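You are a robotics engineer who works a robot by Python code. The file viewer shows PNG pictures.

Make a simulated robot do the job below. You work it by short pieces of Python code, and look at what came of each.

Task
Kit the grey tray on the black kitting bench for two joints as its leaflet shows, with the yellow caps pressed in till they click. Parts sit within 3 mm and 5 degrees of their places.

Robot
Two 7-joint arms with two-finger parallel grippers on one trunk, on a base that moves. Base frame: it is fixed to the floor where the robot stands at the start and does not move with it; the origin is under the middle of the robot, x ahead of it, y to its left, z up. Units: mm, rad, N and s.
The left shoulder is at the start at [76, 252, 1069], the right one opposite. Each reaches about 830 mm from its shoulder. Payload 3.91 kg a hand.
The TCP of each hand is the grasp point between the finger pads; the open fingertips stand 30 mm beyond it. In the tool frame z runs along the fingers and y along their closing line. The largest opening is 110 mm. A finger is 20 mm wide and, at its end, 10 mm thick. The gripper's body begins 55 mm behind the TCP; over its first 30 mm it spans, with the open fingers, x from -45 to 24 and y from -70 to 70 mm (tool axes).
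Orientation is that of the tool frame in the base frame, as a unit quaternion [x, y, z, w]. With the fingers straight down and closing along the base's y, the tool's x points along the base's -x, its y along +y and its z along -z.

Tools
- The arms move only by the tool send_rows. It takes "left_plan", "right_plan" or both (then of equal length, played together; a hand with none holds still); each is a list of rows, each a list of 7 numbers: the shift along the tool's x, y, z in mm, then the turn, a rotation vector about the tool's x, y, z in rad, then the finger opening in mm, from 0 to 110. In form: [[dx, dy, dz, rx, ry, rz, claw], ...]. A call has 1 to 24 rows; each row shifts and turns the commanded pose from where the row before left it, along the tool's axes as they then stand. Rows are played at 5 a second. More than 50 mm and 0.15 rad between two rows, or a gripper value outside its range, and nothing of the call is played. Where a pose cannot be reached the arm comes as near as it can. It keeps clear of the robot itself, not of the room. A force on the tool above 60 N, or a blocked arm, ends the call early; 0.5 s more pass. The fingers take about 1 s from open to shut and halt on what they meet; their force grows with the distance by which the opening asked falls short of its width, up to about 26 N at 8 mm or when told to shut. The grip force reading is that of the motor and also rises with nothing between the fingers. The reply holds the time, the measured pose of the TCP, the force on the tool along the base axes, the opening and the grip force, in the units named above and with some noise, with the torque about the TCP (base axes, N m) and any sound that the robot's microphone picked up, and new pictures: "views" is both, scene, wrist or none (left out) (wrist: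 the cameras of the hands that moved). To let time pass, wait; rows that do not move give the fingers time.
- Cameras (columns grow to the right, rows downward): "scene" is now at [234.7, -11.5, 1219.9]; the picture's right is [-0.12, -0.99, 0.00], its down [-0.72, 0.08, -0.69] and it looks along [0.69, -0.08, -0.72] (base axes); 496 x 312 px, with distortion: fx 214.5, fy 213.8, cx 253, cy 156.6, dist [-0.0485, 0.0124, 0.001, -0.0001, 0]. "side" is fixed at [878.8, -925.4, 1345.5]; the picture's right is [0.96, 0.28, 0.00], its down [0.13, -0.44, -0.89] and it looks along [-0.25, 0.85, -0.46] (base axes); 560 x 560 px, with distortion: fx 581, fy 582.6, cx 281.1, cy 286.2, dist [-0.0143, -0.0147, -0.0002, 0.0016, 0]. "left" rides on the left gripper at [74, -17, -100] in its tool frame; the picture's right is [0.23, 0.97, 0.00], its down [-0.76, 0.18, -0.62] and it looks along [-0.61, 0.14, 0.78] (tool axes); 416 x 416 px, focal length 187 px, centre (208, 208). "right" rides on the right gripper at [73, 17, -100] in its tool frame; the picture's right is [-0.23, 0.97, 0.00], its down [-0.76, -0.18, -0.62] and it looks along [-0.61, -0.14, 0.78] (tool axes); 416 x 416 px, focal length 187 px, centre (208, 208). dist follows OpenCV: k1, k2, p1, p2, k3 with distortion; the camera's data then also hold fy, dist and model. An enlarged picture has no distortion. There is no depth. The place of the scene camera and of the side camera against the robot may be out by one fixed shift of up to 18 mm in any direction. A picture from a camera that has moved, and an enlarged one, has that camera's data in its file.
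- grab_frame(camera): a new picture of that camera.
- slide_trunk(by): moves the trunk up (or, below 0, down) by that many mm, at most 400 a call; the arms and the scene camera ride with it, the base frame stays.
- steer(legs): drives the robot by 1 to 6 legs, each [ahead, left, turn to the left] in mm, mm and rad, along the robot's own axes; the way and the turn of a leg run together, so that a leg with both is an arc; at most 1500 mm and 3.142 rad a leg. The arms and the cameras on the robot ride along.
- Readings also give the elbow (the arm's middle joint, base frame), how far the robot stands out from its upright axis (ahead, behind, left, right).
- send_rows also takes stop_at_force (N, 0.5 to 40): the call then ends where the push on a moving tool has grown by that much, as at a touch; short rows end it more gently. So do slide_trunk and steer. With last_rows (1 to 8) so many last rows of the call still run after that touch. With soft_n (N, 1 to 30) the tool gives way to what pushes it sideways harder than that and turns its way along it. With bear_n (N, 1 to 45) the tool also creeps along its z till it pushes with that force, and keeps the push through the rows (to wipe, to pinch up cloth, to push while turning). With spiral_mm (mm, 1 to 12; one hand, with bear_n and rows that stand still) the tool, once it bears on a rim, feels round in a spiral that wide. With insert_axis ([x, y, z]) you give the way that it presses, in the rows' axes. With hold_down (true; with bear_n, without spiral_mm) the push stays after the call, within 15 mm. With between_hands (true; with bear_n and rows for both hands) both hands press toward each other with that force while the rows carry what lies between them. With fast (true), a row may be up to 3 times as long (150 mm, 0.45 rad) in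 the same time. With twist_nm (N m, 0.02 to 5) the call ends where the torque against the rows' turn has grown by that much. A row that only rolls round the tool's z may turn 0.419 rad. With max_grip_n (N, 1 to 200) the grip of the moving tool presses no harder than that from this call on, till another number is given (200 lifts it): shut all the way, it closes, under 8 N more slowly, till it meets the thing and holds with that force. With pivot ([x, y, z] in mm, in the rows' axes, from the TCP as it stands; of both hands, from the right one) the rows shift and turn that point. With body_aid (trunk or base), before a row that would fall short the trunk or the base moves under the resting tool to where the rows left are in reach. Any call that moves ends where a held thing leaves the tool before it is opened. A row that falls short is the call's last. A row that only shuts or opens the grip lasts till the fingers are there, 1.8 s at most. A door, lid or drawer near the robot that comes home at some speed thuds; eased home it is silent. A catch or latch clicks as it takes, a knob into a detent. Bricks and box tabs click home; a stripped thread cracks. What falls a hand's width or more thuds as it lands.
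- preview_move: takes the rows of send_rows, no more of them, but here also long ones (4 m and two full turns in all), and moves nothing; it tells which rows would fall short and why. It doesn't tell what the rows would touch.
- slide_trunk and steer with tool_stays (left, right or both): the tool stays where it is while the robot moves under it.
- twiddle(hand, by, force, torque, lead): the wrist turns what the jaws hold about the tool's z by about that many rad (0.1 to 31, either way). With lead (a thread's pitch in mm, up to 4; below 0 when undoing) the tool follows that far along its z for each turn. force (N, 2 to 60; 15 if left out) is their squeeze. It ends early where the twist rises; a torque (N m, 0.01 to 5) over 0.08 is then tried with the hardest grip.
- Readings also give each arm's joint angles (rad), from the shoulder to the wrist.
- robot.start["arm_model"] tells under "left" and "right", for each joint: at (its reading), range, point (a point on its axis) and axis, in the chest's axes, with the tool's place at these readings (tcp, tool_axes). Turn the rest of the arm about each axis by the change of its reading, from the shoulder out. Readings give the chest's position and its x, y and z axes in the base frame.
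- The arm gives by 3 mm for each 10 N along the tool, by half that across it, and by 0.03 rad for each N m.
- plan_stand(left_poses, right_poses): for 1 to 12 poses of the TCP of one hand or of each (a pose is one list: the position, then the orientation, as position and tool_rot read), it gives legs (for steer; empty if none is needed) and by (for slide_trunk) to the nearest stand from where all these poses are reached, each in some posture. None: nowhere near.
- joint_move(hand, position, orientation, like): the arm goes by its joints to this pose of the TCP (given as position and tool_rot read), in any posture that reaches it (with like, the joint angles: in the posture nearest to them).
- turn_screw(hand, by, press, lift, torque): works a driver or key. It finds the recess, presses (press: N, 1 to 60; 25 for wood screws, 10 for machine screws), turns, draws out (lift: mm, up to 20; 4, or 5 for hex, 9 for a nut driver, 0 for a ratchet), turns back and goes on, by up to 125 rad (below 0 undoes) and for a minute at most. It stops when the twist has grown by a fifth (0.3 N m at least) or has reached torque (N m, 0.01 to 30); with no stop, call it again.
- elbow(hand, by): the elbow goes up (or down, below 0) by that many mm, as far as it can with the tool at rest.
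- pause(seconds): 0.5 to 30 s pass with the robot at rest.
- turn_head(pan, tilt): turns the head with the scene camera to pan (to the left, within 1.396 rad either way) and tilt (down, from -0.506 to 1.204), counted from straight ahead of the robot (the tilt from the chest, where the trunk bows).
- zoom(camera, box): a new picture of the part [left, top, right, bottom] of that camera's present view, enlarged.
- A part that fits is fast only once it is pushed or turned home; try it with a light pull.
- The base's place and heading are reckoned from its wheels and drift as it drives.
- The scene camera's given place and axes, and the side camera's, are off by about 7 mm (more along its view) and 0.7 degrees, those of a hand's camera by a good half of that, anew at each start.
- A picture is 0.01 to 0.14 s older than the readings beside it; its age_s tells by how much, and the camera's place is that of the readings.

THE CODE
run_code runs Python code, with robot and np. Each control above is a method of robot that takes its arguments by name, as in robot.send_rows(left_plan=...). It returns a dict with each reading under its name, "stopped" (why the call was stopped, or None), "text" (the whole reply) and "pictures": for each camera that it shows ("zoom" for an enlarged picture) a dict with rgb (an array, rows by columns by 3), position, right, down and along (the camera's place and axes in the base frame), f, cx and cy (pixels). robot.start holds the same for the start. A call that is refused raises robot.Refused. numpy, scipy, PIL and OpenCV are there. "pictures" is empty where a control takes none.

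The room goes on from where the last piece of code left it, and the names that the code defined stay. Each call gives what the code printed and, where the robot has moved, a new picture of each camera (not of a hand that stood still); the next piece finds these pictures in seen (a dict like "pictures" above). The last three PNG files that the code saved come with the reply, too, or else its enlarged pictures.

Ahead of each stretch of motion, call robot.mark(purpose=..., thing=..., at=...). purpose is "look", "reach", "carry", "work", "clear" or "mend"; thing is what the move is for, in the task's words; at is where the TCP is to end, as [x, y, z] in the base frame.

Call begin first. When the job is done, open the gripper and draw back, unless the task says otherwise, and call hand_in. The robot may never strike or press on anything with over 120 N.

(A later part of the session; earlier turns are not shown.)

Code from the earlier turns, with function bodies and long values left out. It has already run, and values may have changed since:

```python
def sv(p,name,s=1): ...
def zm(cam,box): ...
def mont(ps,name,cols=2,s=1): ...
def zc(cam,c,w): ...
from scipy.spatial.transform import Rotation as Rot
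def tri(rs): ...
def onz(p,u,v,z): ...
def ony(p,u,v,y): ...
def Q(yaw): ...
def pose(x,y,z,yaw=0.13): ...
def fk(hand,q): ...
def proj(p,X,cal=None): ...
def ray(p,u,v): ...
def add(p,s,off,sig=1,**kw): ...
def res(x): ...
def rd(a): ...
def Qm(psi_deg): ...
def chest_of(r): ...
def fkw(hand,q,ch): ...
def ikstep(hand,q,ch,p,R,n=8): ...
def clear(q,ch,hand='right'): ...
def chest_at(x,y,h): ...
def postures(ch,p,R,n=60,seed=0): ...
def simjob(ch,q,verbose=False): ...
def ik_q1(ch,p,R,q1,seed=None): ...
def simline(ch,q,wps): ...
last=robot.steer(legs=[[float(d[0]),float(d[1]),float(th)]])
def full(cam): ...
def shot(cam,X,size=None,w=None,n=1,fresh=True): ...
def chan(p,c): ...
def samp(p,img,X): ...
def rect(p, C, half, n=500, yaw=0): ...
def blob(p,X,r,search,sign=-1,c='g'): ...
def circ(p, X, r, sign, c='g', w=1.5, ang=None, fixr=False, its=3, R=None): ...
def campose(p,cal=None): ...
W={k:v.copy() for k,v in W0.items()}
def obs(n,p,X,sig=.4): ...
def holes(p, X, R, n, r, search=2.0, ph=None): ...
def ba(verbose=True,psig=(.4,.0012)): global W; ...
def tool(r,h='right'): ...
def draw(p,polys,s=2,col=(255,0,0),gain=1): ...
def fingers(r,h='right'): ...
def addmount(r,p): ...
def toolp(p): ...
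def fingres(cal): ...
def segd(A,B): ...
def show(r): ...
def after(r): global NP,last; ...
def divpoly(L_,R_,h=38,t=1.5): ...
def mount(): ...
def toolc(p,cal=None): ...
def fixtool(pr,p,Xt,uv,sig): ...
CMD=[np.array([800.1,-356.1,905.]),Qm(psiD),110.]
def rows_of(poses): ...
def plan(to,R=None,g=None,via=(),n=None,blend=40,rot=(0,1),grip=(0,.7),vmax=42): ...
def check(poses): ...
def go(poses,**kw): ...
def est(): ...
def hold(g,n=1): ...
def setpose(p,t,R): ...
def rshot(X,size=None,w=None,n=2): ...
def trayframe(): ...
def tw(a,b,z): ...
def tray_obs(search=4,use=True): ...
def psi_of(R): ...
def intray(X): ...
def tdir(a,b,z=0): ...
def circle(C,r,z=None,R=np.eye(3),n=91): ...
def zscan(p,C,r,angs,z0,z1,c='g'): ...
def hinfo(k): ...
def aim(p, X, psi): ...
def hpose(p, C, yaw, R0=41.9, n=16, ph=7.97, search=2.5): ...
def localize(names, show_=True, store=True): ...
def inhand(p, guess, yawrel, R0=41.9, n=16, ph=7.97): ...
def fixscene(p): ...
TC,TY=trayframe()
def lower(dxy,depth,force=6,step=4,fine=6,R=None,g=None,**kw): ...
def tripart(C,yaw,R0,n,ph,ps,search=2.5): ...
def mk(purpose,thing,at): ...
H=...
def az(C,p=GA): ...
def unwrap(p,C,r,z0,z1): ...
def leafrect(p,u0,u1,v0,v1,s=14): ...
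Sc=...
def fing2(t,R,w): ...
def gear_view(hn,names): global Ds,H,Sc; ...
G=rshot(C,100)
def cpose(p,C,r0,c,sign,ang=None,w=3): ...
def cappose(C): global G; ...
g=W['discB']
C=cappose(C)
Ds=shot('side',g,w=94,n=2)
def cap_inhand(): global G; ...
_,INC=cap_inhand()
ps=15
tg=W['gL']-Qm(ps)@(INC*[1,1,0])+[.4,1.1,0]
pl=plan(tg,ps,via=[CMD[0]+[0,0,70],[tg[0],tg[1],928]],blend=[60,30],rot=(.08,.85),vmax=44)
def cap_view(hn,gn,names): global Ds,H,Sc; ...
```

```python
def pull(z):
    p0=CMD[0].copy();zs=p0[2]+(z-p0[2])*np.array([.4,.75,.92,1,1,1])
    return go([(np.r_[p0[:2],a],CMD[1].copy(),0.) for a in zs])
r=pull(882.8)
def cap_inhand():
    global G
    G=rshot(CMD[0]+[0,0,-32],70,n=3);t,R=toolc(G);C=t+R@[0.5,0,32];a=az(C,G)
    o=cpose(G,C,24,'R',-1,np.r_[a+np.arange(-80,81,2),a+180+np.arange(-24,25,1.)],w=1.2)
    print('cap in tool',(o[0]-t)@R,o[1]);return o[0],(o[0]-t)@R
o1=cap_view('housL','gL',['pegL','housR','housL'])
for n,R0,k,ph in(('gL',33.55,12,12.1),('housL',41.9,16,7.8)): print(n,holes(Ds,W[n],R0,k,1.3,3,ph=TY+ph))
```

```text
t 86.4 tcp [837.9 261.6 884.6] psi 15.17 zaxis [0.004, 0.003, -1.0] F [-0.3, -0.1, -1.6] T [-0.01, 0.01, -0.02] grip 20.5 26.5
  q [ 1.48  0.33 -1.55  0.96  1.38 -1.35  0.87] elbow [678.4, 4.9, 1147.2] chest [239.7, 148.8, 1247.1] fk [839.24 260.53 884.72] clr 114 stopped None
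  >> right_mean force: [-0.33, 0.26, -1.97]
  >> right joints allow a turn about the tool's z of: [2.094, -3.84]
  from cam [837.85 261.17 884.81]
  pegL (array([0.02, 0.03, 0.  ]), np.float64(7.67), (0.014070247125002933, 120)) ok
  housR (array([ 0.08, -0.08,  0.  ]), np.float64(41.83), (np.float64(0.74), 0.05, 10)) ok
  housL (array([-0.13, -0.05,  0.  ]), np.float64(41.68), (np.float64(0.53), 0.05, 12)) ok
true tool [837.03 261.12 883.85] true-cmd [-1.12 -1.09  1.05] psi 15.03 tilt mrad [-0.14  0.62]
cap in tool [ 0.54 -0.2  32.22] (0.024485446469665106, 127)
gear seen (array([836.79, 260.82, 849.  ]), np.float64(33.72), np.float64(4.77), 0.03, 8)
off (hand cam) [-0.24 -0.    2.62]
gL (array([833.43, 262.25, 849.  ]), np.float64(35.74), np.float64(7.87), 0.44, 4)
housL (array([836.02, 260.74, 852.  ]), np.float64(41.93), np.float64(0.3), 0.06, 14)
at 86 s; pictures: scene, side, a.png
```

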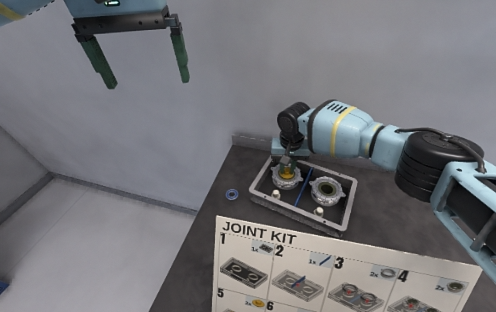

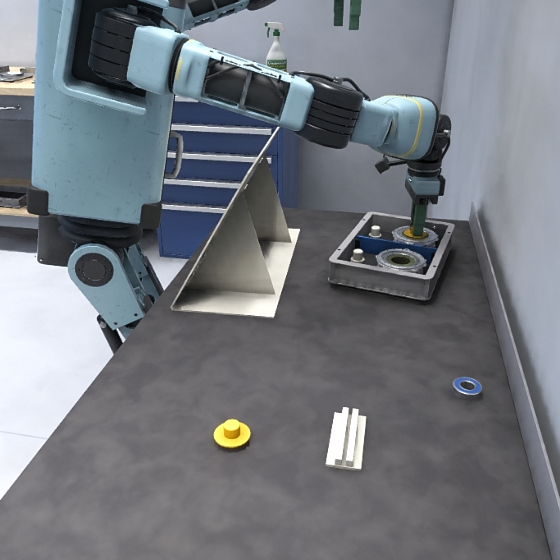

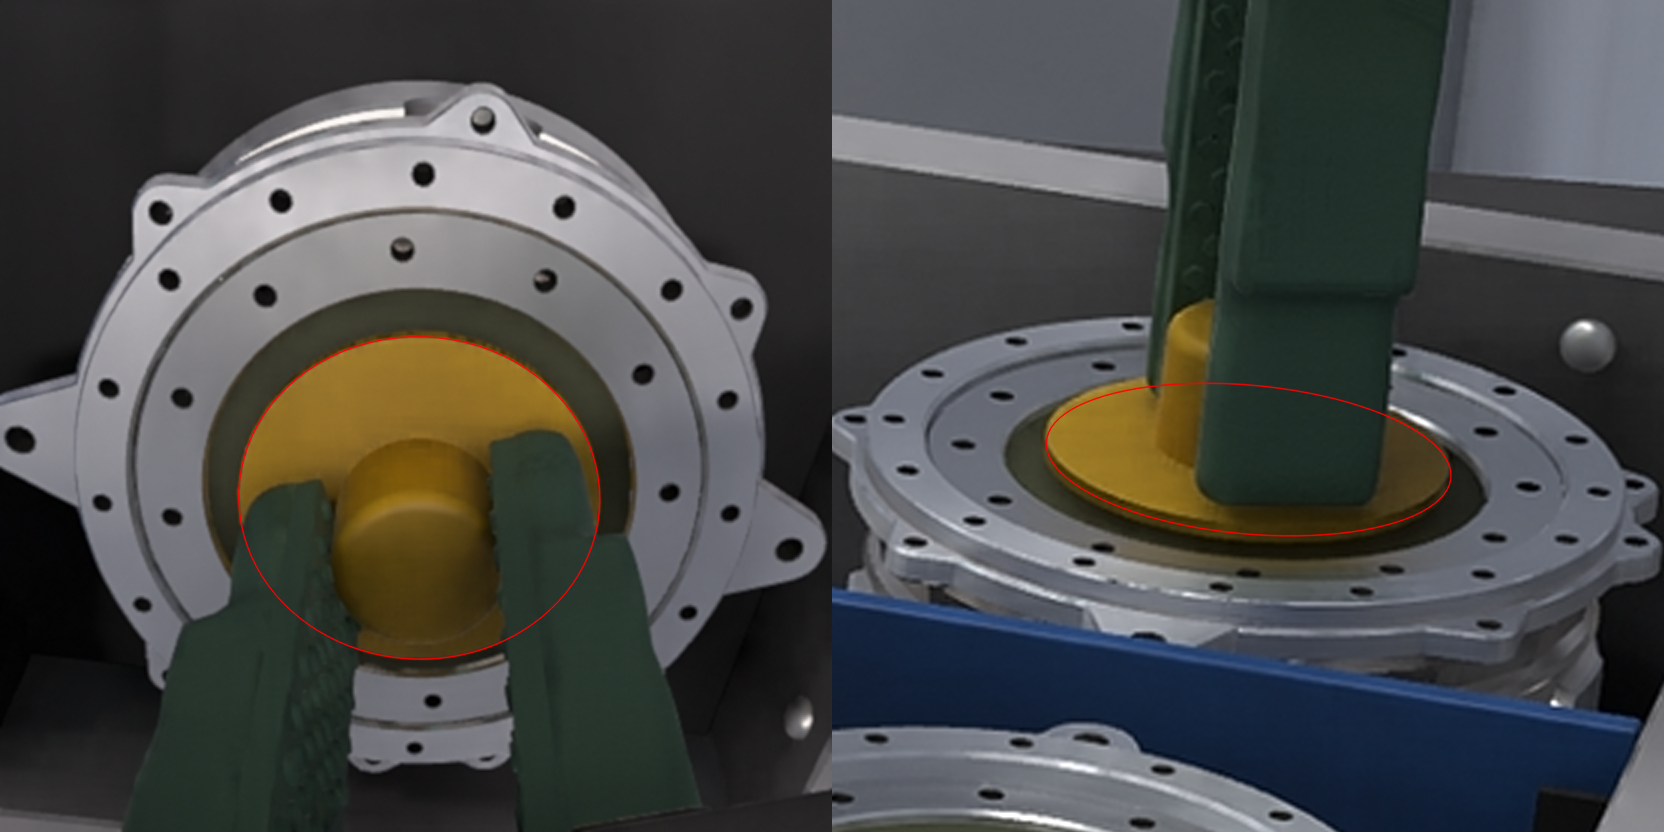

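```python
mk('clear','first yellow cap',[CMD[0][0],CMD[0][1],881])
p1=CMD[0]+[-.4,0,-2.2]
go([(p1,CMD[1].copy(),0.),(p1,CMD[1].copy(),31.)])
g=W['discA']
pl=plan([g[0]+.5,g[1],868],-20,38,via=[CMD[0]+[0,0,48],[735,-200,910]],blend=[28,130],rot=(.1,.95),grip=(.1,.8),vmax=46)
if 'every row' in check(pl):
    mk('reach','second yellow cap',[g[0],g[1],841])
    go(pl)
    C=cappose(g)
    Ds=shot('side',TC,w=100,n=3);Sc=shot('scene',W['gL'],w=83,n=3)
    for n,R0,k,ph in(('gL',33.55,12,12.1),('housL',41.9,16,7.8)): print(n,holes(Ds,W[n],R0,k,1.3,2,ph=TY+ph))
    mont([draw(G,[circle(C,24)]),draw(Ds,[],1.5)],'a.png',2)
```

```text
t 87.4 tcp [837.1 262.4 882.2] psi 15.17 zaxis [0.003, 0.004, -1.0] F [-0.5, 0.9, 1.2] T [-0.01, -0.01, 0.01] grip 30.6 0.1
  q [ 1.48  0.32 -1.55  0.96  1.38 -1.34  0.87] elbow [684.0, 5.8, 1145.3] chest [239.6, 148.7, 1247.2] fk [838.25 261.22 882.79] clr 113 stopped None
  >> right joints allow a turn about the tool's z of: [2.094, -3.84]
  from cam [838.12 262.22 881.56]
19 rows; arm clr 116 hand clr 178 err 0.1 [ 1.26  1.94 -1.9   1.7   1.7  -0.74  0.48] every row is in reach
t 91.6 tcp [ 652.6 -393.9  869.4] psi -19.70 zaxis [0.001, 0.004, -1.0] F [-0.1, -0.9, 0.3] T [-0.01, 0.0, 0.0] grip 36.6 0.1
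  q [ 1.31  1.95 -1.92  1.69  1.69 -0.77  0.47] elbow [431.6, -390.9, 1278.3] chest [239.2, 148.6, 1247.6] fk [ 653.44 -394.41  870.27] clr 270 stopped None
  >> right joints allow a turn about the tool's z of: [2.443, -3.491]
  from cam [ 652.16 -393.78  869.98]
cap (array([ 651.68, -394.26,  807.29]), (0.02383418935070125, 87)) [ 0.08 -0.46 -2.31] in tool [ 0.24 -0.57 60.71] at known z [-0.76  0.12  0.  ] 23.653335494047784
gL (array([836.32, 260.83, 849.  ]), np.float64(33.52), np.float64(4.46), 0.03, 10)
housL (array([836.19, 260.62, 852.  ]), np.float64(41.92), np.float64(0.34), 0.06, 15)
at 92 s; pictures: scene, right, side, a.png
```

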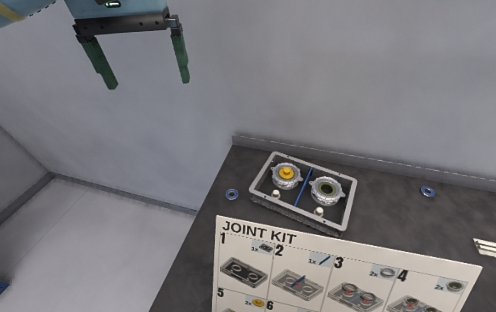

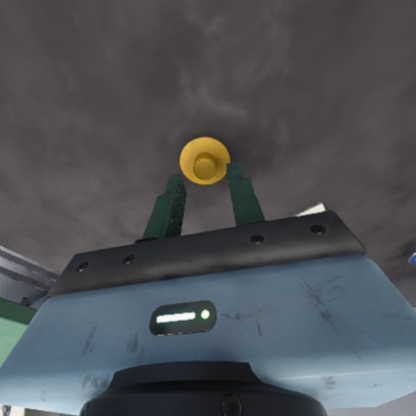

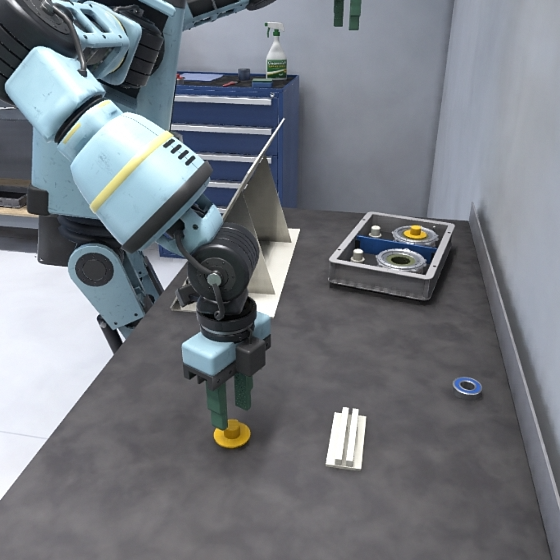

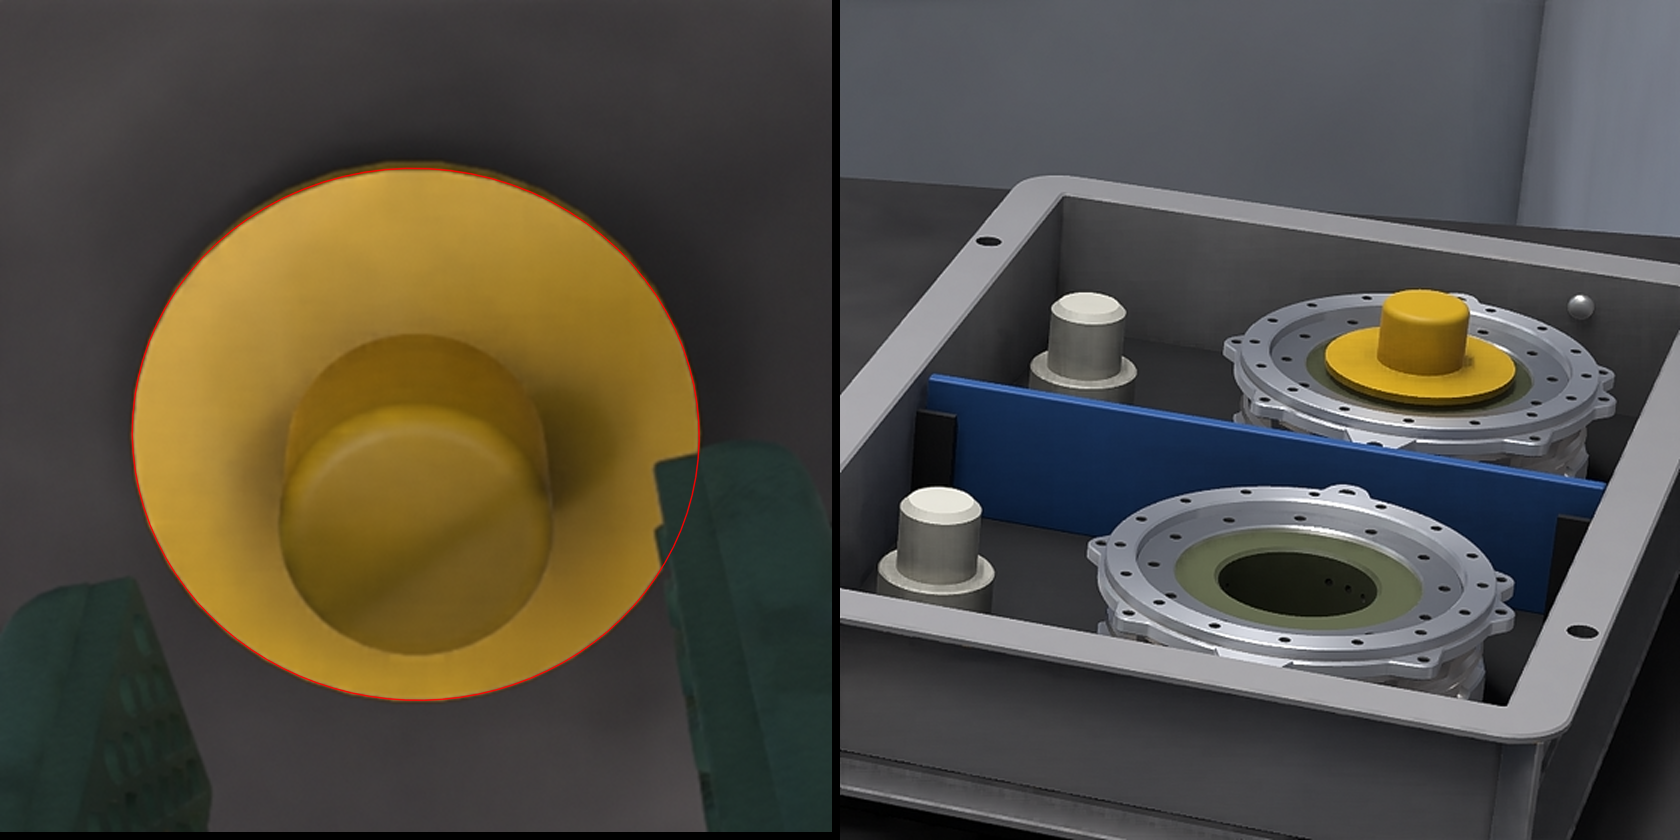

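```python
go(plan(C+[-.3,0,32],None,31))
r=go(hold(0))
_,INC=cap_inhand()
ps=8
tg=W['gR']-Qm(ps)@(INC*[1,1,0])+[.8,1.2,0];tg[2]=893
pl=plan(tg,ps,via=[CMD[0]+[0,0,60],[745,-190,915],[tg[0],tg[1],928]],blend=[50,100,30],rot=(.08,.85),vmax=45)
if 19<r['right_grip_width']<23 and 'every row' in check(pl):
    mk('carry','second yellow cap',[tg[0],tg[1],881])
    r=go(pl)
    o1=cap_view('housR','gR',['pegR','housR','housL'])
```

```text
t 92.7 tcp [ 650.8 -394.3  840.2] psi -19.70 zaxis [0.0, 0.002, -1.0] F [0.3, 0.0, 3.1] T [-0.07, 0.03, -0.02] grip 32.7 0.2
  q [ 1.3   1.88 -2.    1.63  1.72 -0.68  0.46] elbow [450.3, -391.0, 1265.6] chest [238.3, 149.8, 1246.5] fk [ 650.71 -395.33  840.09] clr 268 stopped None
  >> right joints allow a turn about the tool's z of: [2.443, -3.491]
  from cam [ 652.43 -395.58  840.41]
t 93.3 tcp [ 651.7 -394.1  841.8] psi -19.70 zaxis [0.0, 0.002, -1.0] F [0.5, 0.1, 0.6] T [-0.03, 0.02, -0.03] grip 20.6 25.7
  q [ 1.3   1.88 -2.    1.64  1.71 -0.68  0.47] elbow [450.3, -391.0, 1265.6] chest [238.3, 149.9, 1246.4] fk [ 651.43 -394.13  840.56] clr 268 stopped None
  >> right_mean force: [-0.1, -0.36, 1.28]
  >> right joints allow a turn about the tool's z of: [2.443, -3.491]
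  from cam [ 652.58 -395.39  840.01]
cap in tool [-0.6  -0.17 32.28] (0.046330570392296266, 126)
17 rows; arm clr 121 hand clr 186 err 0.1 [ 1.43  0.77 -1.52  1.48  1.33 -1.36  1.06] every row is in reach
t 97.1 tcp [817.9 125.8 893.5] psi 8.15 zaxis [0.002, 0.004, -1.0] F [0.0, -0.8, 0.4] T [0.0, 0.06, 0.05] grip 20.6 25.8
  q [ 1.44  0.77 -1.54  1.49  1.34 -1.35  1.07] elbow [684.7, -142.1, 1156.8] chest [239.3, 150.5, 1244.9] fk [817.54 127.16 892.1 ] clr 121 stopped None
  >> right joints allow a turn about the tool's z of: [1.92, -4.014]
  from cam [818.79 125.38 893.92]
  pegR (array([0.01, 0.1 , 0.  ]), np.float64(7.71), (0.013448176206168672, 120)) ok
  housR (array([ 0.05, -0.23,  0.  ]), np.float64(41.9), (np.float64(0.73), 0.03, 12)) ok
  housL (array([-0.12, -0.08,  0.  ]), np.float64(41.77), (np.float64(0.54), 0.07, 15)) ok
true tool [817.18 125.45 895.23] true-cmd [-1.27 -0.82  2.23] psi 8.29 tilt mrad [0.45 2.4 ]
cap in tool [-0.54 -0.12 32.09] (0.04551853207300027, 82)
gear seen (array([818.39, 124.76, 849.  ]), np.float64(33.58), np.float64(4.71), 0.02, 7)
off (hand cam) [-0.65  0.72 14.15]
at 97 s; pictures: scene, right, side, a.png
```

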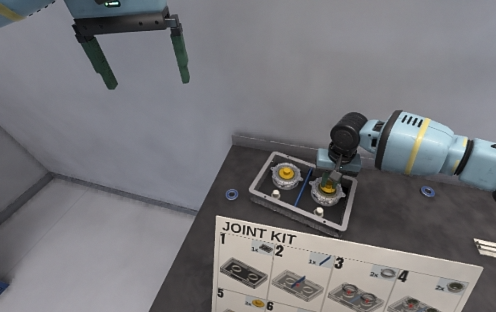

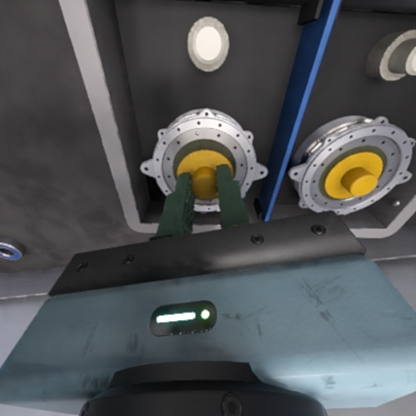

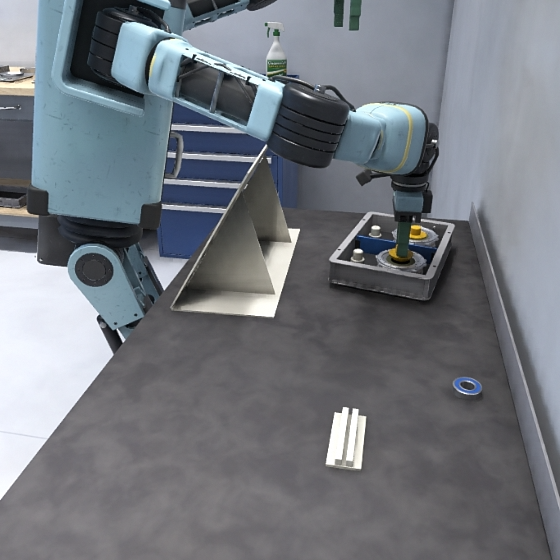

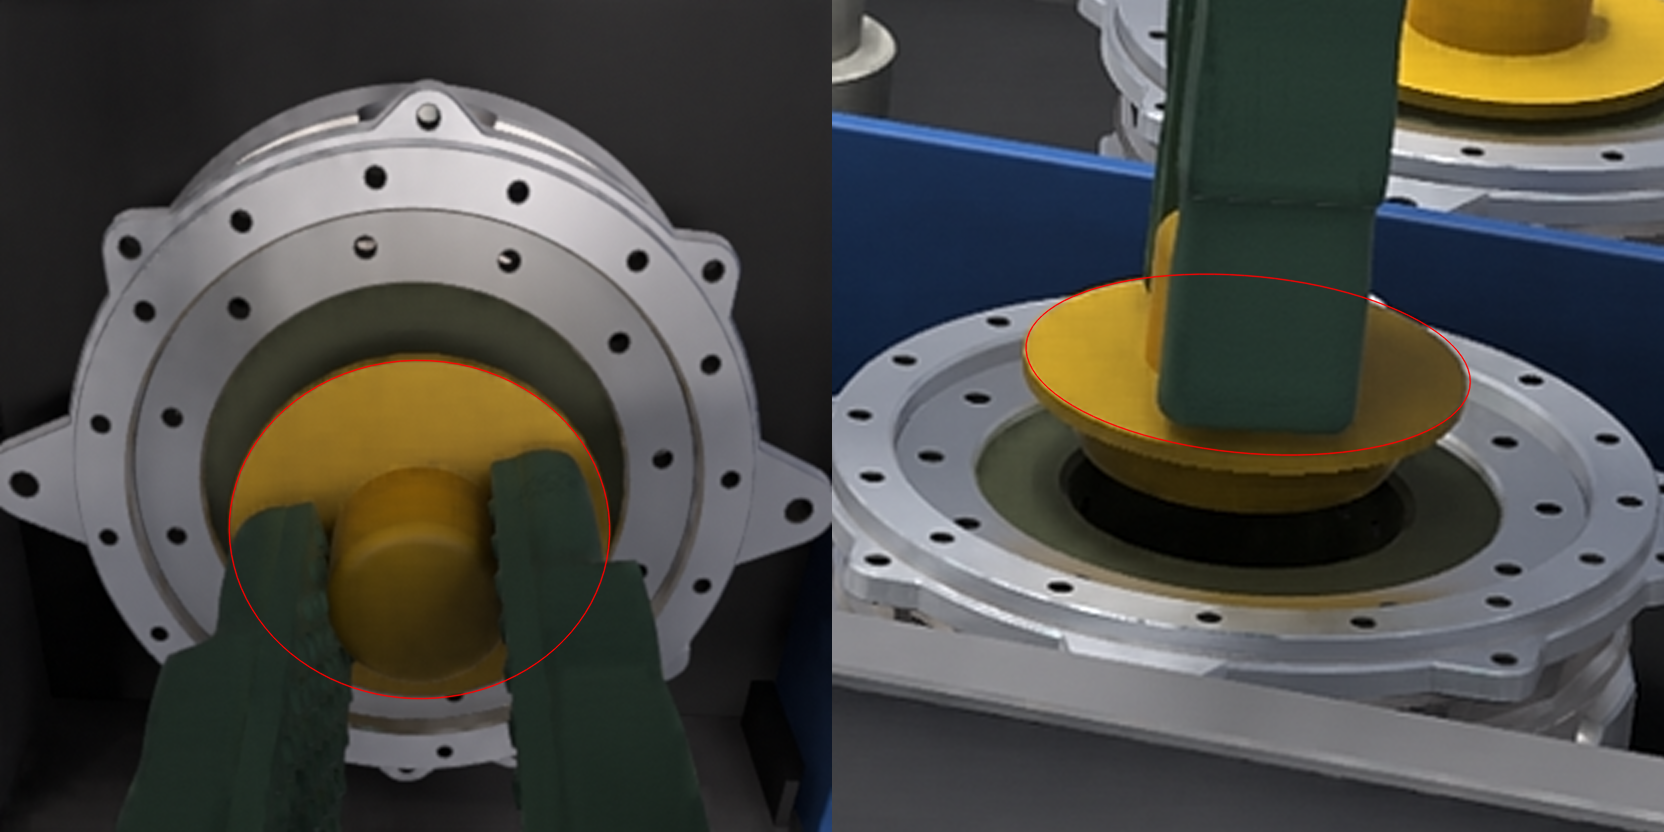

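```python
mk('work','second yellow cap',[CMD[0][0],CMD[0][1],880])
r=lower([.8,-.65],24.5,force=30,step=3,fine=16.5)
```

```text
14 rows
t 100.1 tcp [819.  125.6 882.2] psi 8.02 zaxis [0.004, 0.002, -1.0] F [-4.1, -4.9, 28.3] T [-0.21, 0.13, -0.01] grip 20.6 26.4
  q [ 1.42  0.76 -1.54  1.46  1.33 -1.33  1.05] elbow [680.0, -139.2, 1148.9] chest [236.8, 149.4, 1246.5] fk [818.7  126.12 882.01] clr 118 stopped None
  >> right joints allow a turn about the tool's z of: [1.92, -4.014]
  >> heard: snap
  from cam [819.98 124.13 882.81]
at 100 s; pictures: scene, right, side
```

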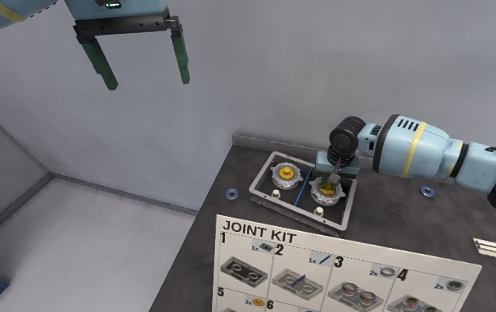

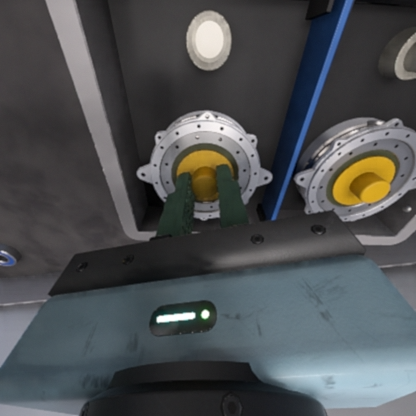

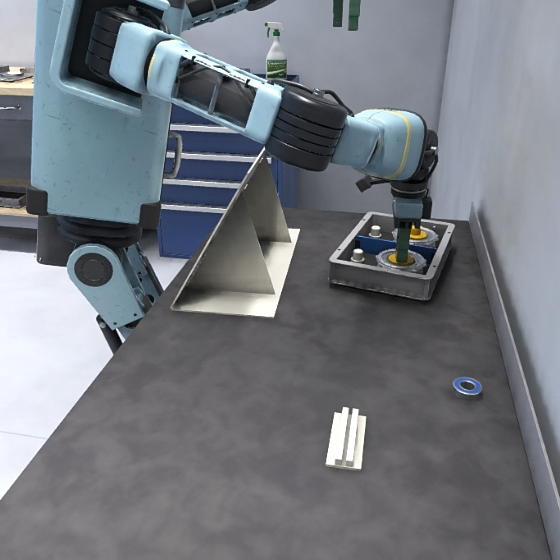

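```python
r=pull(882.2)
o1=cap_view('housR','gR',['pegR','housR','housL'])
print(hpose(H,W['gR']+[0,0,1],TY+12.1,33.55,12,0))
ch=chest_of(last);sh=fkw('right',np.array(last['right_joint angles']),ch)[0][1];print('shoulder',sh)
def Qt(psi,tilt): return Qm(psi)@Rot.from_euler('y',rd(tilt)).as_matrix()
print(Qt(0,-10)[:,2])
for n,psi in(('bear1',-10),('bear2',35)):
    for tl in(0,-4,-8,-12):
        R=Qt(psi,tl);X=np.r_[W[n][:2],806]-R@[0,0,25];wr=X-190*R[:,2]
        rows=rows_of([(CMD[0]+[0,0,35],CMD[1],60.),(np.r_[X[:2],900],R,60.),(X,R,60.)])
        print(n,tl,round(np.linalg.norm(wr-sh)),robot.preview_move(right_plan=rows)['text'])
```

```text
t 101.5 tcp [818.9 125.8 882.6] psi 8.15 zaxis [0.002, 0.004, -1.0] F [-0.4, 0.0, -1.4] T [-0.02, 0.05, -0.01] grip 20.6 26.4
  q [ 1.42  0.76 -1.53  1.47  1.33 -1.33  1.06] elbow [682.5, -140.0, 1150.4] chest [239.3, 149.6, 1246.0] fk [819.08 125.66 883.19] clr 118 stopped None
  >> right_mean force: [-0.49, 0.02, -1.4]
  >> right joints allow a turn about the tool's z of: [1.92, -4.014]
  from cam [819.61 124.28 883.07]
  pegR (array([0.02, 0.07, 0.  ]), np.float64(7.69), (0.013606184512844788, 120)) ok
  housR (array([-0.07, -0.2 ,  0.  ]), np.float64(41.79), (np.float64(0.89), 0.05, 12)) ok
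  housL (array([-0.82, -1.03,  0.  ]), np.float64(41.43), (np.float64(0.46), 0.08, 9)) ok
true tool [818.26 124.59 883.98] true-cmd [-0.98 -1.03  1.78] psi 8.34 tilt mrad [0.66 3.38]
cap in tool [-0.67 -0.18 32.45] (0.04462186291900494, 128)
gear seen (array([819.17, 124.62, 849.  ]), np.float64(33.72), np.float64(4.95), 0.05, 9)
off (hand cam) [-0.2   0.    2.53]
(array([818.79, 124.65, 849.7 ]), np.float64(4.95), 0.05, 9)
shoulder [ 370.6   -66.37 1241.83]
[ 0.17  0.   -0.98]
bear1 0 635 every row is in reach
bear1 -4 621 every row is in reach
bear1 -8 608 every row is in reach
bear1 -12 595 every row is in reach
bear2 0 633 every row is in reach
bear2 -4 620 every row is in reach
bear2 -8 608 every row is in reach
bear2 -12 596 every row is in reach
at 102 s; pictures: scene, side, a.png
```

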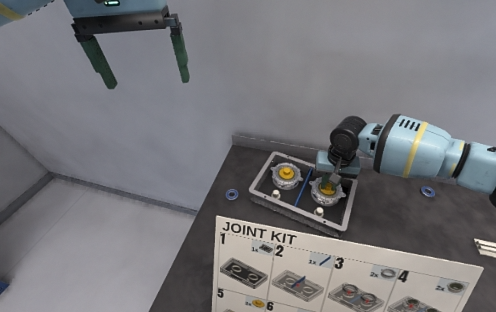

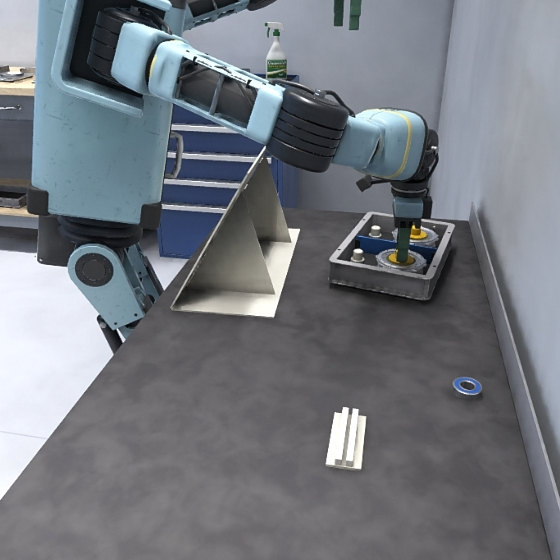

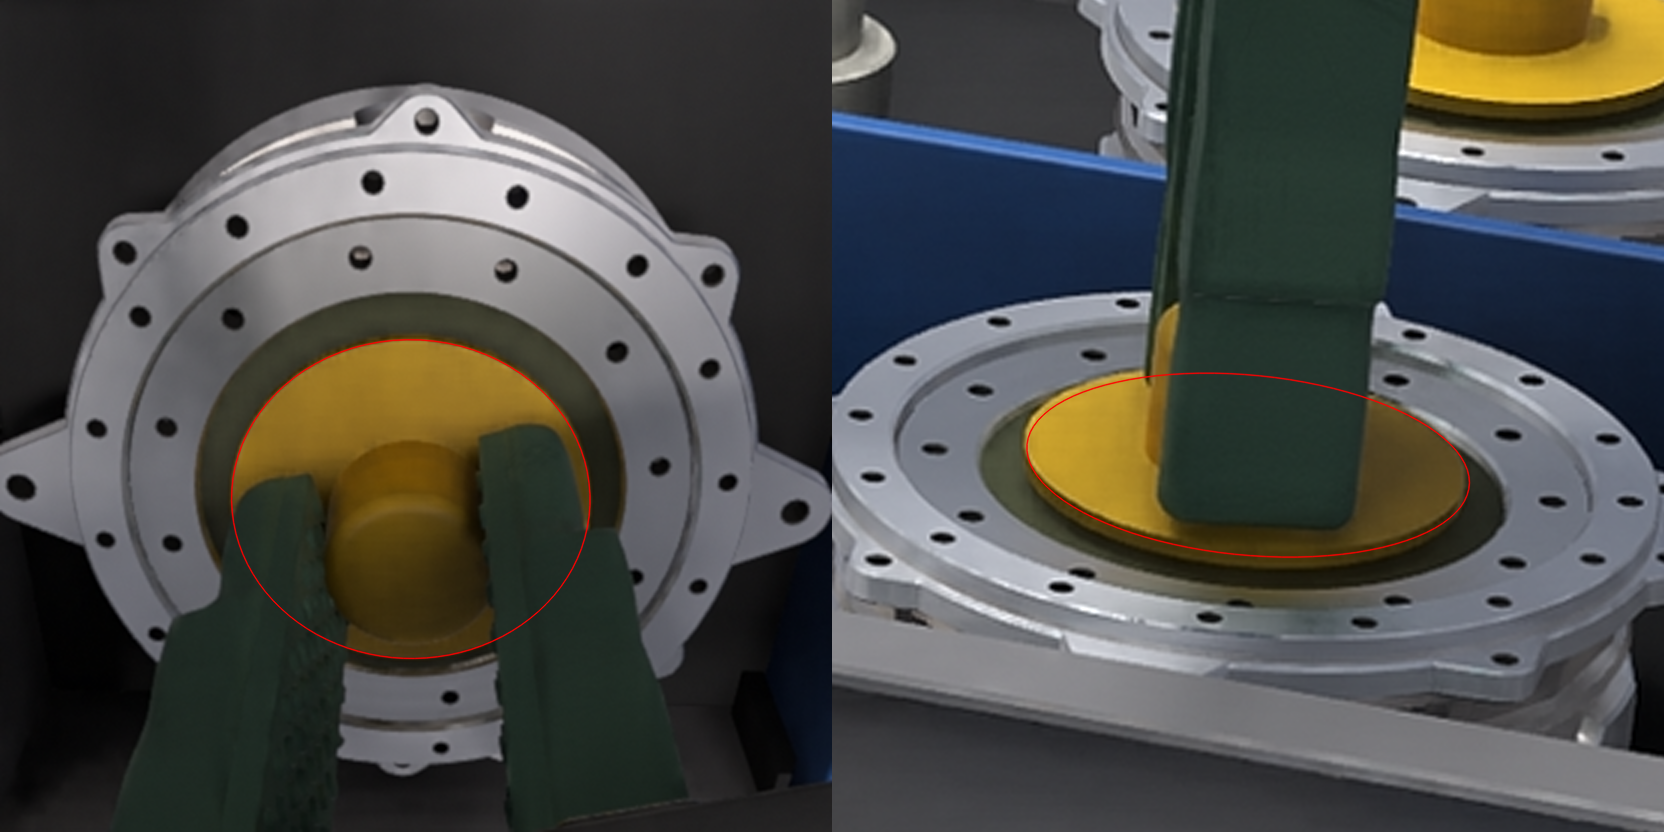

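```python
def simposes(q,ch,wps):
    out=[]
    for (p,R),(tp,tR) in zip(wps[:-1],wps[1:]):
        rv=Rot.from_matrix(R.T@tR).as_rotvec();n=int(max(np.linalg.norm(tp-p)/15,np.linalg.norm(rv)/.05))+1;lc=1e9
        for s in np.arange(1,n+1)/n:
            q,e=ikstep('right',q,ch,p+(tp-p)*s,R@Rot.from_rotvec(rv*s).as_matrix(),6);lc=min(lc,clear(q,ch))
        out.append(round(lc))
    return q,out
q0=np.array(last['right_joint angles'])
def bp(n,z,psi,tl,up=0):
    R=Qt(psi,tl);return np.r_[W[n][:2],z+up]-R@[0,0,26],R
for tl in(0,-8,-15,-22):
  for ps2 in(20,54):
    wps=[(CMD[0],CMD[1]),(CMD[0]+[0,0,35],CMD[1]),bp('bear1',808,-12,tl,50),bp('bear1',808,-12,tl),bp('bear1',808,-12,tl,60),bp('pegR',843,TY,tl,40),bp('pegR',843,TY,tl),bp('pegR',843,TY,tl,45),bp('bear2',808,ps2,tl,70),bp('bear2',808,ps2,tl),bp('bear2',808,ps2,tl,70),bp('pegL',843,TY,tl,40),bp('pegL',843,TY,tl)]
    print(tl,ps2,simposes(q0,ch,wps)[1])
    q,_=ik_q1(ch,*wps[7],1.85);print('    elbow up',simposes(q,ch,wps[7:]))
```

```text
0 20 [122, 132, 123, 132, 126, 113, 117, 106, 71, 79, 107, 97]
    elbow up (array([ 1.69,  0.34, -2.02,  1.33,  1.6 , -1.09,  1.61]), [138, 91, 102, 142, 151])
0 54 [122, 132, 123, 132, 126, 113, 117, 109, 73, 81, 110, 97]
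    elbow up (array([ 1.7 ,  0.33, -2.03,  1.33,  1.61, -1.08,  1.61]), [137, 91, 102, 140, 152])
-8 20 [122, 132, 152, 158, 123, 110, 114, 103, 71, 78, 104, 93]
    elbow up (array([ 1.7 ,  0.33, -2.03,  1.43,  1.41, -1.1 ,  1.79]), [145, 105, 114, 148, 152])
-8 54 [122, 132, 152, 158, 123, 110, 114, 108, 76, 83, 108, 94]
    elbow up (array([ 1.71,  0.32, -2.05,  1.43,  1.42, -1.09,  1.79]), [146, 109, 117, 148, 155])
-15 20 [122, 132, 167, 172, 118, 104, 108, 99, 68, 74, 99, 87]
    elbow up (array([ 1.7 ,  0.31, -2.05,  1.5 ,  1.25, -1.14,  1.94]), [134, 112, 120, 152, 152])
-15 54 [122, 132, 167, 172, 118, 104, 108, 106, 76, 82, 102, 88]
    elbow up (array([ 1.72,  0.3 , -2.08,  1.5 ,  1.27, -1.12,  1.94]), [134, 118, 126, 155, 156])
-22 20 [122, 133, 178, 182, 105, 93, 96, 93, 62, 68, 93, 79]
    elbow up (array([ 1.7 ,  0.29, -2.08,  1.55,  1.11, -1.19,  2.07]), [109, 110, 115, 131, 139])
-22 54 [122, 133, 178, 182, 105, 93, 96, 100, 74, 80, 95, 80]
    elbow up (array([ 1.73,  0.27, -2.12,  1.55,  1.13, -1.17,  2.08]), [108, 128, 136, 138, 139])
at 102 s; pictures: none, as the robot has not moved
```

```python
mk('clear','second yellow cap',[CMD[0][0],CMD[0][1],925])
p1=CMD[0]+[-.4,0,-1.3]
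go([(p1,CMD[1].copy(),0.),(p1,CMD[1].copy(),31.)])
go(plan(CMD[0]+[0,0,46],None,58,grip=(0,.9)))
TL=-15
ch=chest_of(last);q0=np.array(last['right_joint angles'])
X,R=bp('bear1',808,-12,TL,42)
qh,e=ik_q1(ch,X,R,1.85);print(X,qh,e)
for s in np.linspace(0,1,9):
    pts,_,t,Rr_=fkw('right',q0+(qh-q0)*s,ch);print(t.round(),Rr_[:,2],pts[3].round(),round(clear(q0+(qh-q0)*s,ch)))
wps=[(X,R),bp('bear1',808,-12,TL),bp('bear1',808,-12,TL,60),bp('pegR',843,TY,TL,40),bp('pegR',843,TY,TL),bp('pegR',843,TY,TL,45),bp('bear2',808,50,TL,70),bp('bear2',808,50,TL),bp('bear2',808,50,TL,70),bp('pegL',843,TY,TL,40),bp('pegL',843,TY,TL)]
print(simposes(qh,ch,wps))
```

```text
t 102.4 tcp [819.1 125.4 881.8] psi 8.15 zaxis [0.002, 0.004, -1.0] F [-0.2, 0.6, -0.2] T [-0.02, 0.03, 0.0] grip 30.7 0.1
  q [ 1.42  0.76 -1.53  1.47  1.33 -1.33  1.06] elbow [682.5, -140.0, 1150.4] chest [239.2, 149.6, 1246.1] fk [818.88 125.4  882.49] clr 118 stopped None
  >> right joints allow a turn about the tool's z of: [1.92, -4.014]
  from cam [818.42 125.71 881.96]
t 103.6 tcp [818.7 125.4 927.6] psi 8.15 zaxis [-0.004, 0.004, -1.0] F [1.1, 0.7, 0.1] T [-0.04, -0.02, 0.01] grip 58.0 0.0
  q [ 1.5   0.79 -1.52  1.53  1.38 -1.41  1.07] elbow [685.6, -147.6, 1172.1] chest [239.3, 149.6, 1245.9] fk [818.63 125.34 927.64] clr 135 stopped None
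  >> right joints allow a turn about the tool's z of: [1.92, -4.014]
  from cam [819.08 124.16 930.03]
[ 942.85 -203.31  875.11] [ 1.85  1.13 -2.35  1.15  1.73 -0.73  0.7 ] 3.6648756487417654e-07
[819. 125. 928.] [-0.  0. -1.] [ 687. -149. 1172.] 135
[837.  96. 914.] [ 0.  0. -1.] [ 685. -161. 1182.] 144
[856.  63. 902.] [ 0.02  0.   -1.  ] [ 683. -174. 1192.] 153
[875.  27. 892.] [ 0.04  0.   -1.  ] [ 679. -188. 1200.] 161
[893. -13. 884.] [ 0.07  0.   -1.  ] [ 675. -201. 1208.] 170
[909. -57. 879.] [ 0.11 -0.   -0.99] [ 669. -214. 1216.] 177
[ 923. -103.  876.] [ 0.15 -0.01 -0.99] [ 662. -228. 1222.] 185
[ 935. -152.  874.] [ 0.2  -0.03 -0.98] [ 655. -241. 1227.] 192
[ 943. -203.  875.] [ 0.25 -0.05 -0.97] [ 647. -255. 1232.] 198
(array([ 1.81,  0.25, -2.22,  1.5 ,  1.36, -1.02,  1.97]), [180, 186, 132, 129, 129, 134, 128, 136, 162, 159])
at 104 s; pictures: scene, right, side
```

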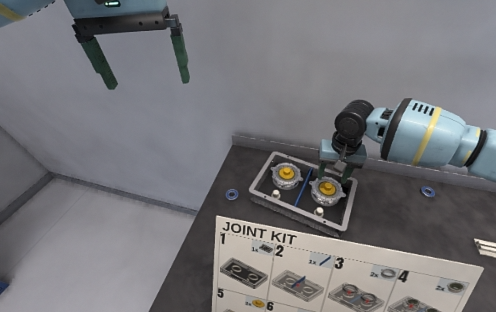

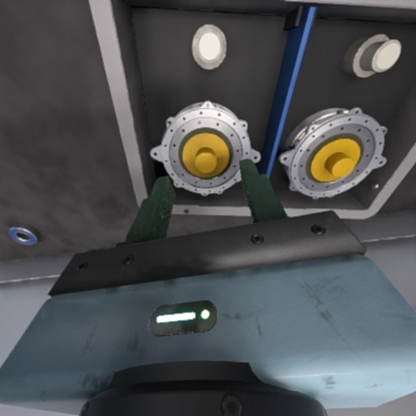

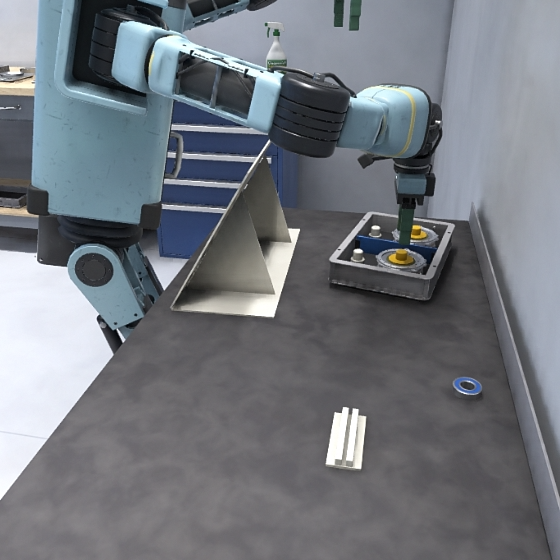

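```python
X,R=bp('bear1',808,-12,TL,80)
qh,e=ik_q1(ch,X,R,1.92);print(X,qh,e)
zmin=1e9
for s in np.linspace(0,1,17):
    pts,_,t,Rr_=fkw('right',q0+(qh-q0)*s,ch)
    if t[1]>-10: zmin=min(zmin,t[2]-31)
print('tips over rim',zmin-858)
def jm(X,R,q):
    after(robot.joint_move(hand='right',position=[float(a) for a in X],orientation=[float(a) for a in Rot.from_matrix(R).as_quat()],like=[float(a) for a in q]))
    CMD[0],CMD[1]=np.array(X,float),R.copy()
BS=shot('side',W['bear1'],w=94,n=3)
ob_=circ(BS,W['bear1'],18.1,-1,'b',w=1.5);print(ob_,circ(BS,ob_[0],13,+1,'b',w=1.5),circ(BS,ob_[0],10,+1,'g',w=1,ang=az(ob_[0],BS)+np.arange(-85,86,2)))
if zmin-858>12:
    mk('reach','first bearing',bp('bear1',808,-12,TL)[0])
    jm(X,R,qh)
    G=rshot(W['bear1'],60,n=3);o=cpose(G,W['bear1'],ob_[1],'b',-1);print(o,o[0]-W['bear1'])
    mont([draw(G,[circle(o[0],21)]),draw(BS,[],3)[424:1256,424:1256]],'a.png',2)
```

```text
[ 942.85 -203.31  913.11] [ 1.92  1.2  -2.28  1.23  1.64 -0.85  0.73] 6.298934971770023e-06
tips over rim 24.56095667277407
(array([ 949.28, -204.6 ,  811.28]), np.float64(18.195507044724412), 0.04951742453018859, 120) (array([ 949.29, -204.59,  811.28]), np.float64(12.693465302493394), 0.04219827763359785, 120) (array([ 949.33, -204.71,  811.28]), np.float64(10.468049356022552), 0.04662193977433482, 78)
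t 105.5 tcp [ 942.2 -203.7  912.3] psi -11.94 zaxis [0.254, -0.052, -0.966] F [0.0, -0.6, -0.4] T [-0.01, 0.0, 0.0] grip 58.0 0.0
  q [ 1.84  1.22 -2.16  1.22  1.6  -0.88  0.72] elbow [628.4, -274.6, 1237.8] chest [238.9, 149.7, 1245.3] fk [ 942.6  -203.96  912.1 ] clr 207 stopped None
  from cam [ 943.24 -205.01  913.87]
(array([ 950.66, -204.08,  809.38]), (0.02441890887839726, 120)) [ 1.22  0.63 -1.9 ]
at 106 s; pictures: scene, right, side, a.png
```

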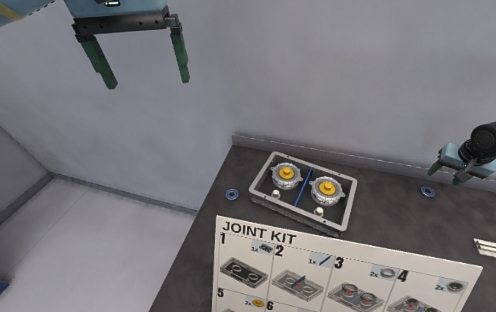

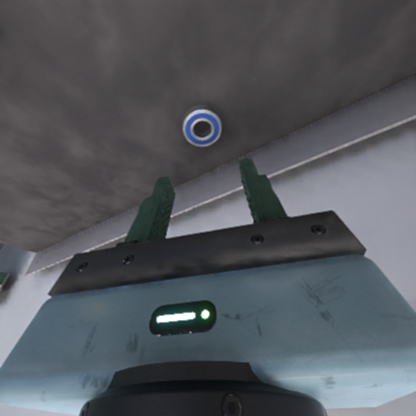

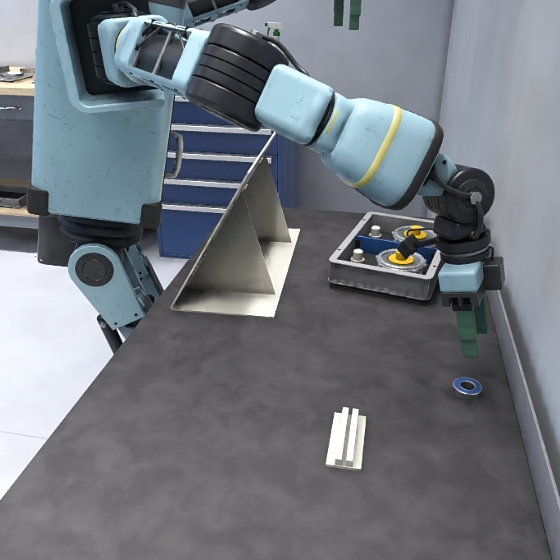

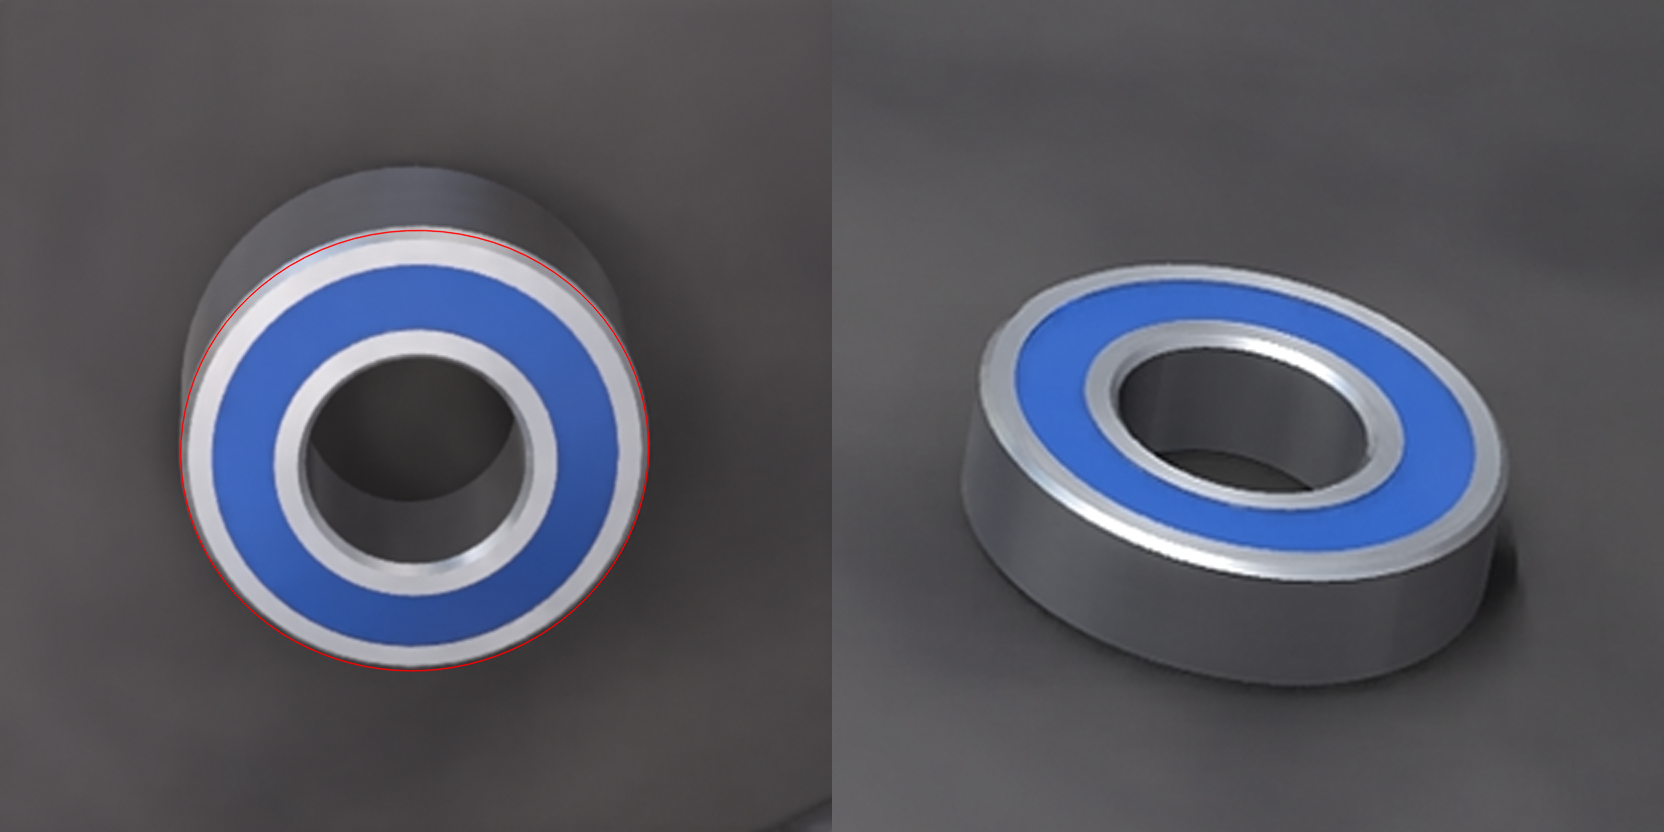

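```python
RB=18.2
def bear_pick(C):
    global G
    R=CMD[1];tg=np.r_[(C-R@[0,0,27])[:2],C[2]+23.2]
    go(plan(tg,None,51))
    r=go(hold(0))
    G=rshot(C,60,n=3);o=cpose(G,C,RB,'b',-1);it=(o[0]-CMD[0])@CMD[1];print(o,'in tool',it)
    return it
INB=bear_pick(o[0])
def peg_plan(n,off,via0=65):
    R=Qt(TY,TL);tg=W[n]+[0,0,11.3+6]-R@INB+off
    return tg,R
tg,R=peg_plan('pegR',np.array([.8,1,-1.5]))
pl=plan(tg,R,via=[CMD[0]+[0,0,70],[tg[0],tg[1],925]],blend=[60,28],rot=(.08,.85),vmax=42)
check(pl);print([p[0].round().tolist() for p in pl])
Ds=shot('side',W['bear1'],w=94,n=2)
mont([draw(G,[]),draw(Ds,[],3)[324:1156,424:1256]],'a.png',2)
```

```text
t 106.8 tcp [ 944.  -202.   831.3] psi -11.92 zaxis [0.252, -0.054, -0.966] F [-0.1, 0.0, -1.0] T [-0.02, -0.01, 0.01] grip 51.1 0.0
  q [ 1.59  1.1  -2.12  1.04  1.7  -0.7   0.67] elbow [648.4, -243.1, 1196.0] chest [239.3, 149.7, 1245.2] fk [ 943.76 -203.44  831.06] clr 176 stopped None
  >> right joints allow a turn about the tool's z of: [2.269, -3.665]
  from cam [ 943.46 -202.04  832.19]
t 107.4 tcp [ 944.1 -201.7  831.6] psi -11.92 zaxis [0.252, -0.054, -0.966] F [-0.4, 0.9, -0.2] T [-0.01, 0.03, 0.01] grip 41.0 26.0
  q [ 1.59  1.1  -2.12  1.04  1.7  -0.7   0.67] elbow [648.4, -243.1, 1196.0] chest [239.3, 149.8, 1245.3] fk [ 944.18 -202.4   831.84] clr 176 stopped None
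  >> right_mean force: [0.0, 0.42, -0.1]
  >> right joints allow a turn about the tool's z of: [2.269, -3.665]
  from cam [ 943.53 -201.81  832.56]
(array([ 951.97, -204.63,  810.43]), (0.023705934157369768, 120)) in tool [-2.37 -0.26 23.56]
14 rows; arm clr 129 hand clr 129 err 0.1 [ 1.78  0.72 -2.11  1.96  1.08 -1.18  2.01] every row is in reach
[[944.0, -203.0, 844.0], [942.0, -199.0, 870.0], [927.0, -177.0, 899.0], [906.0, -143.0, 906.0], [883.0, -109.0, 909.0], [861.0, -75.0, 911.0], [839.0, -40.0, 913.0], [817.0, -6.0, 916.0], [795.0, 28.0, 918.0], [773.0, 63.0, 920.0], [751.0, 97.0, 922.0], [730.0, 130.0, 920.0], [725.0, 138.0, 899.0], [725.0, 138.0, 891.0]]
at 107 s; pictures: scene, right, side, a.png
```

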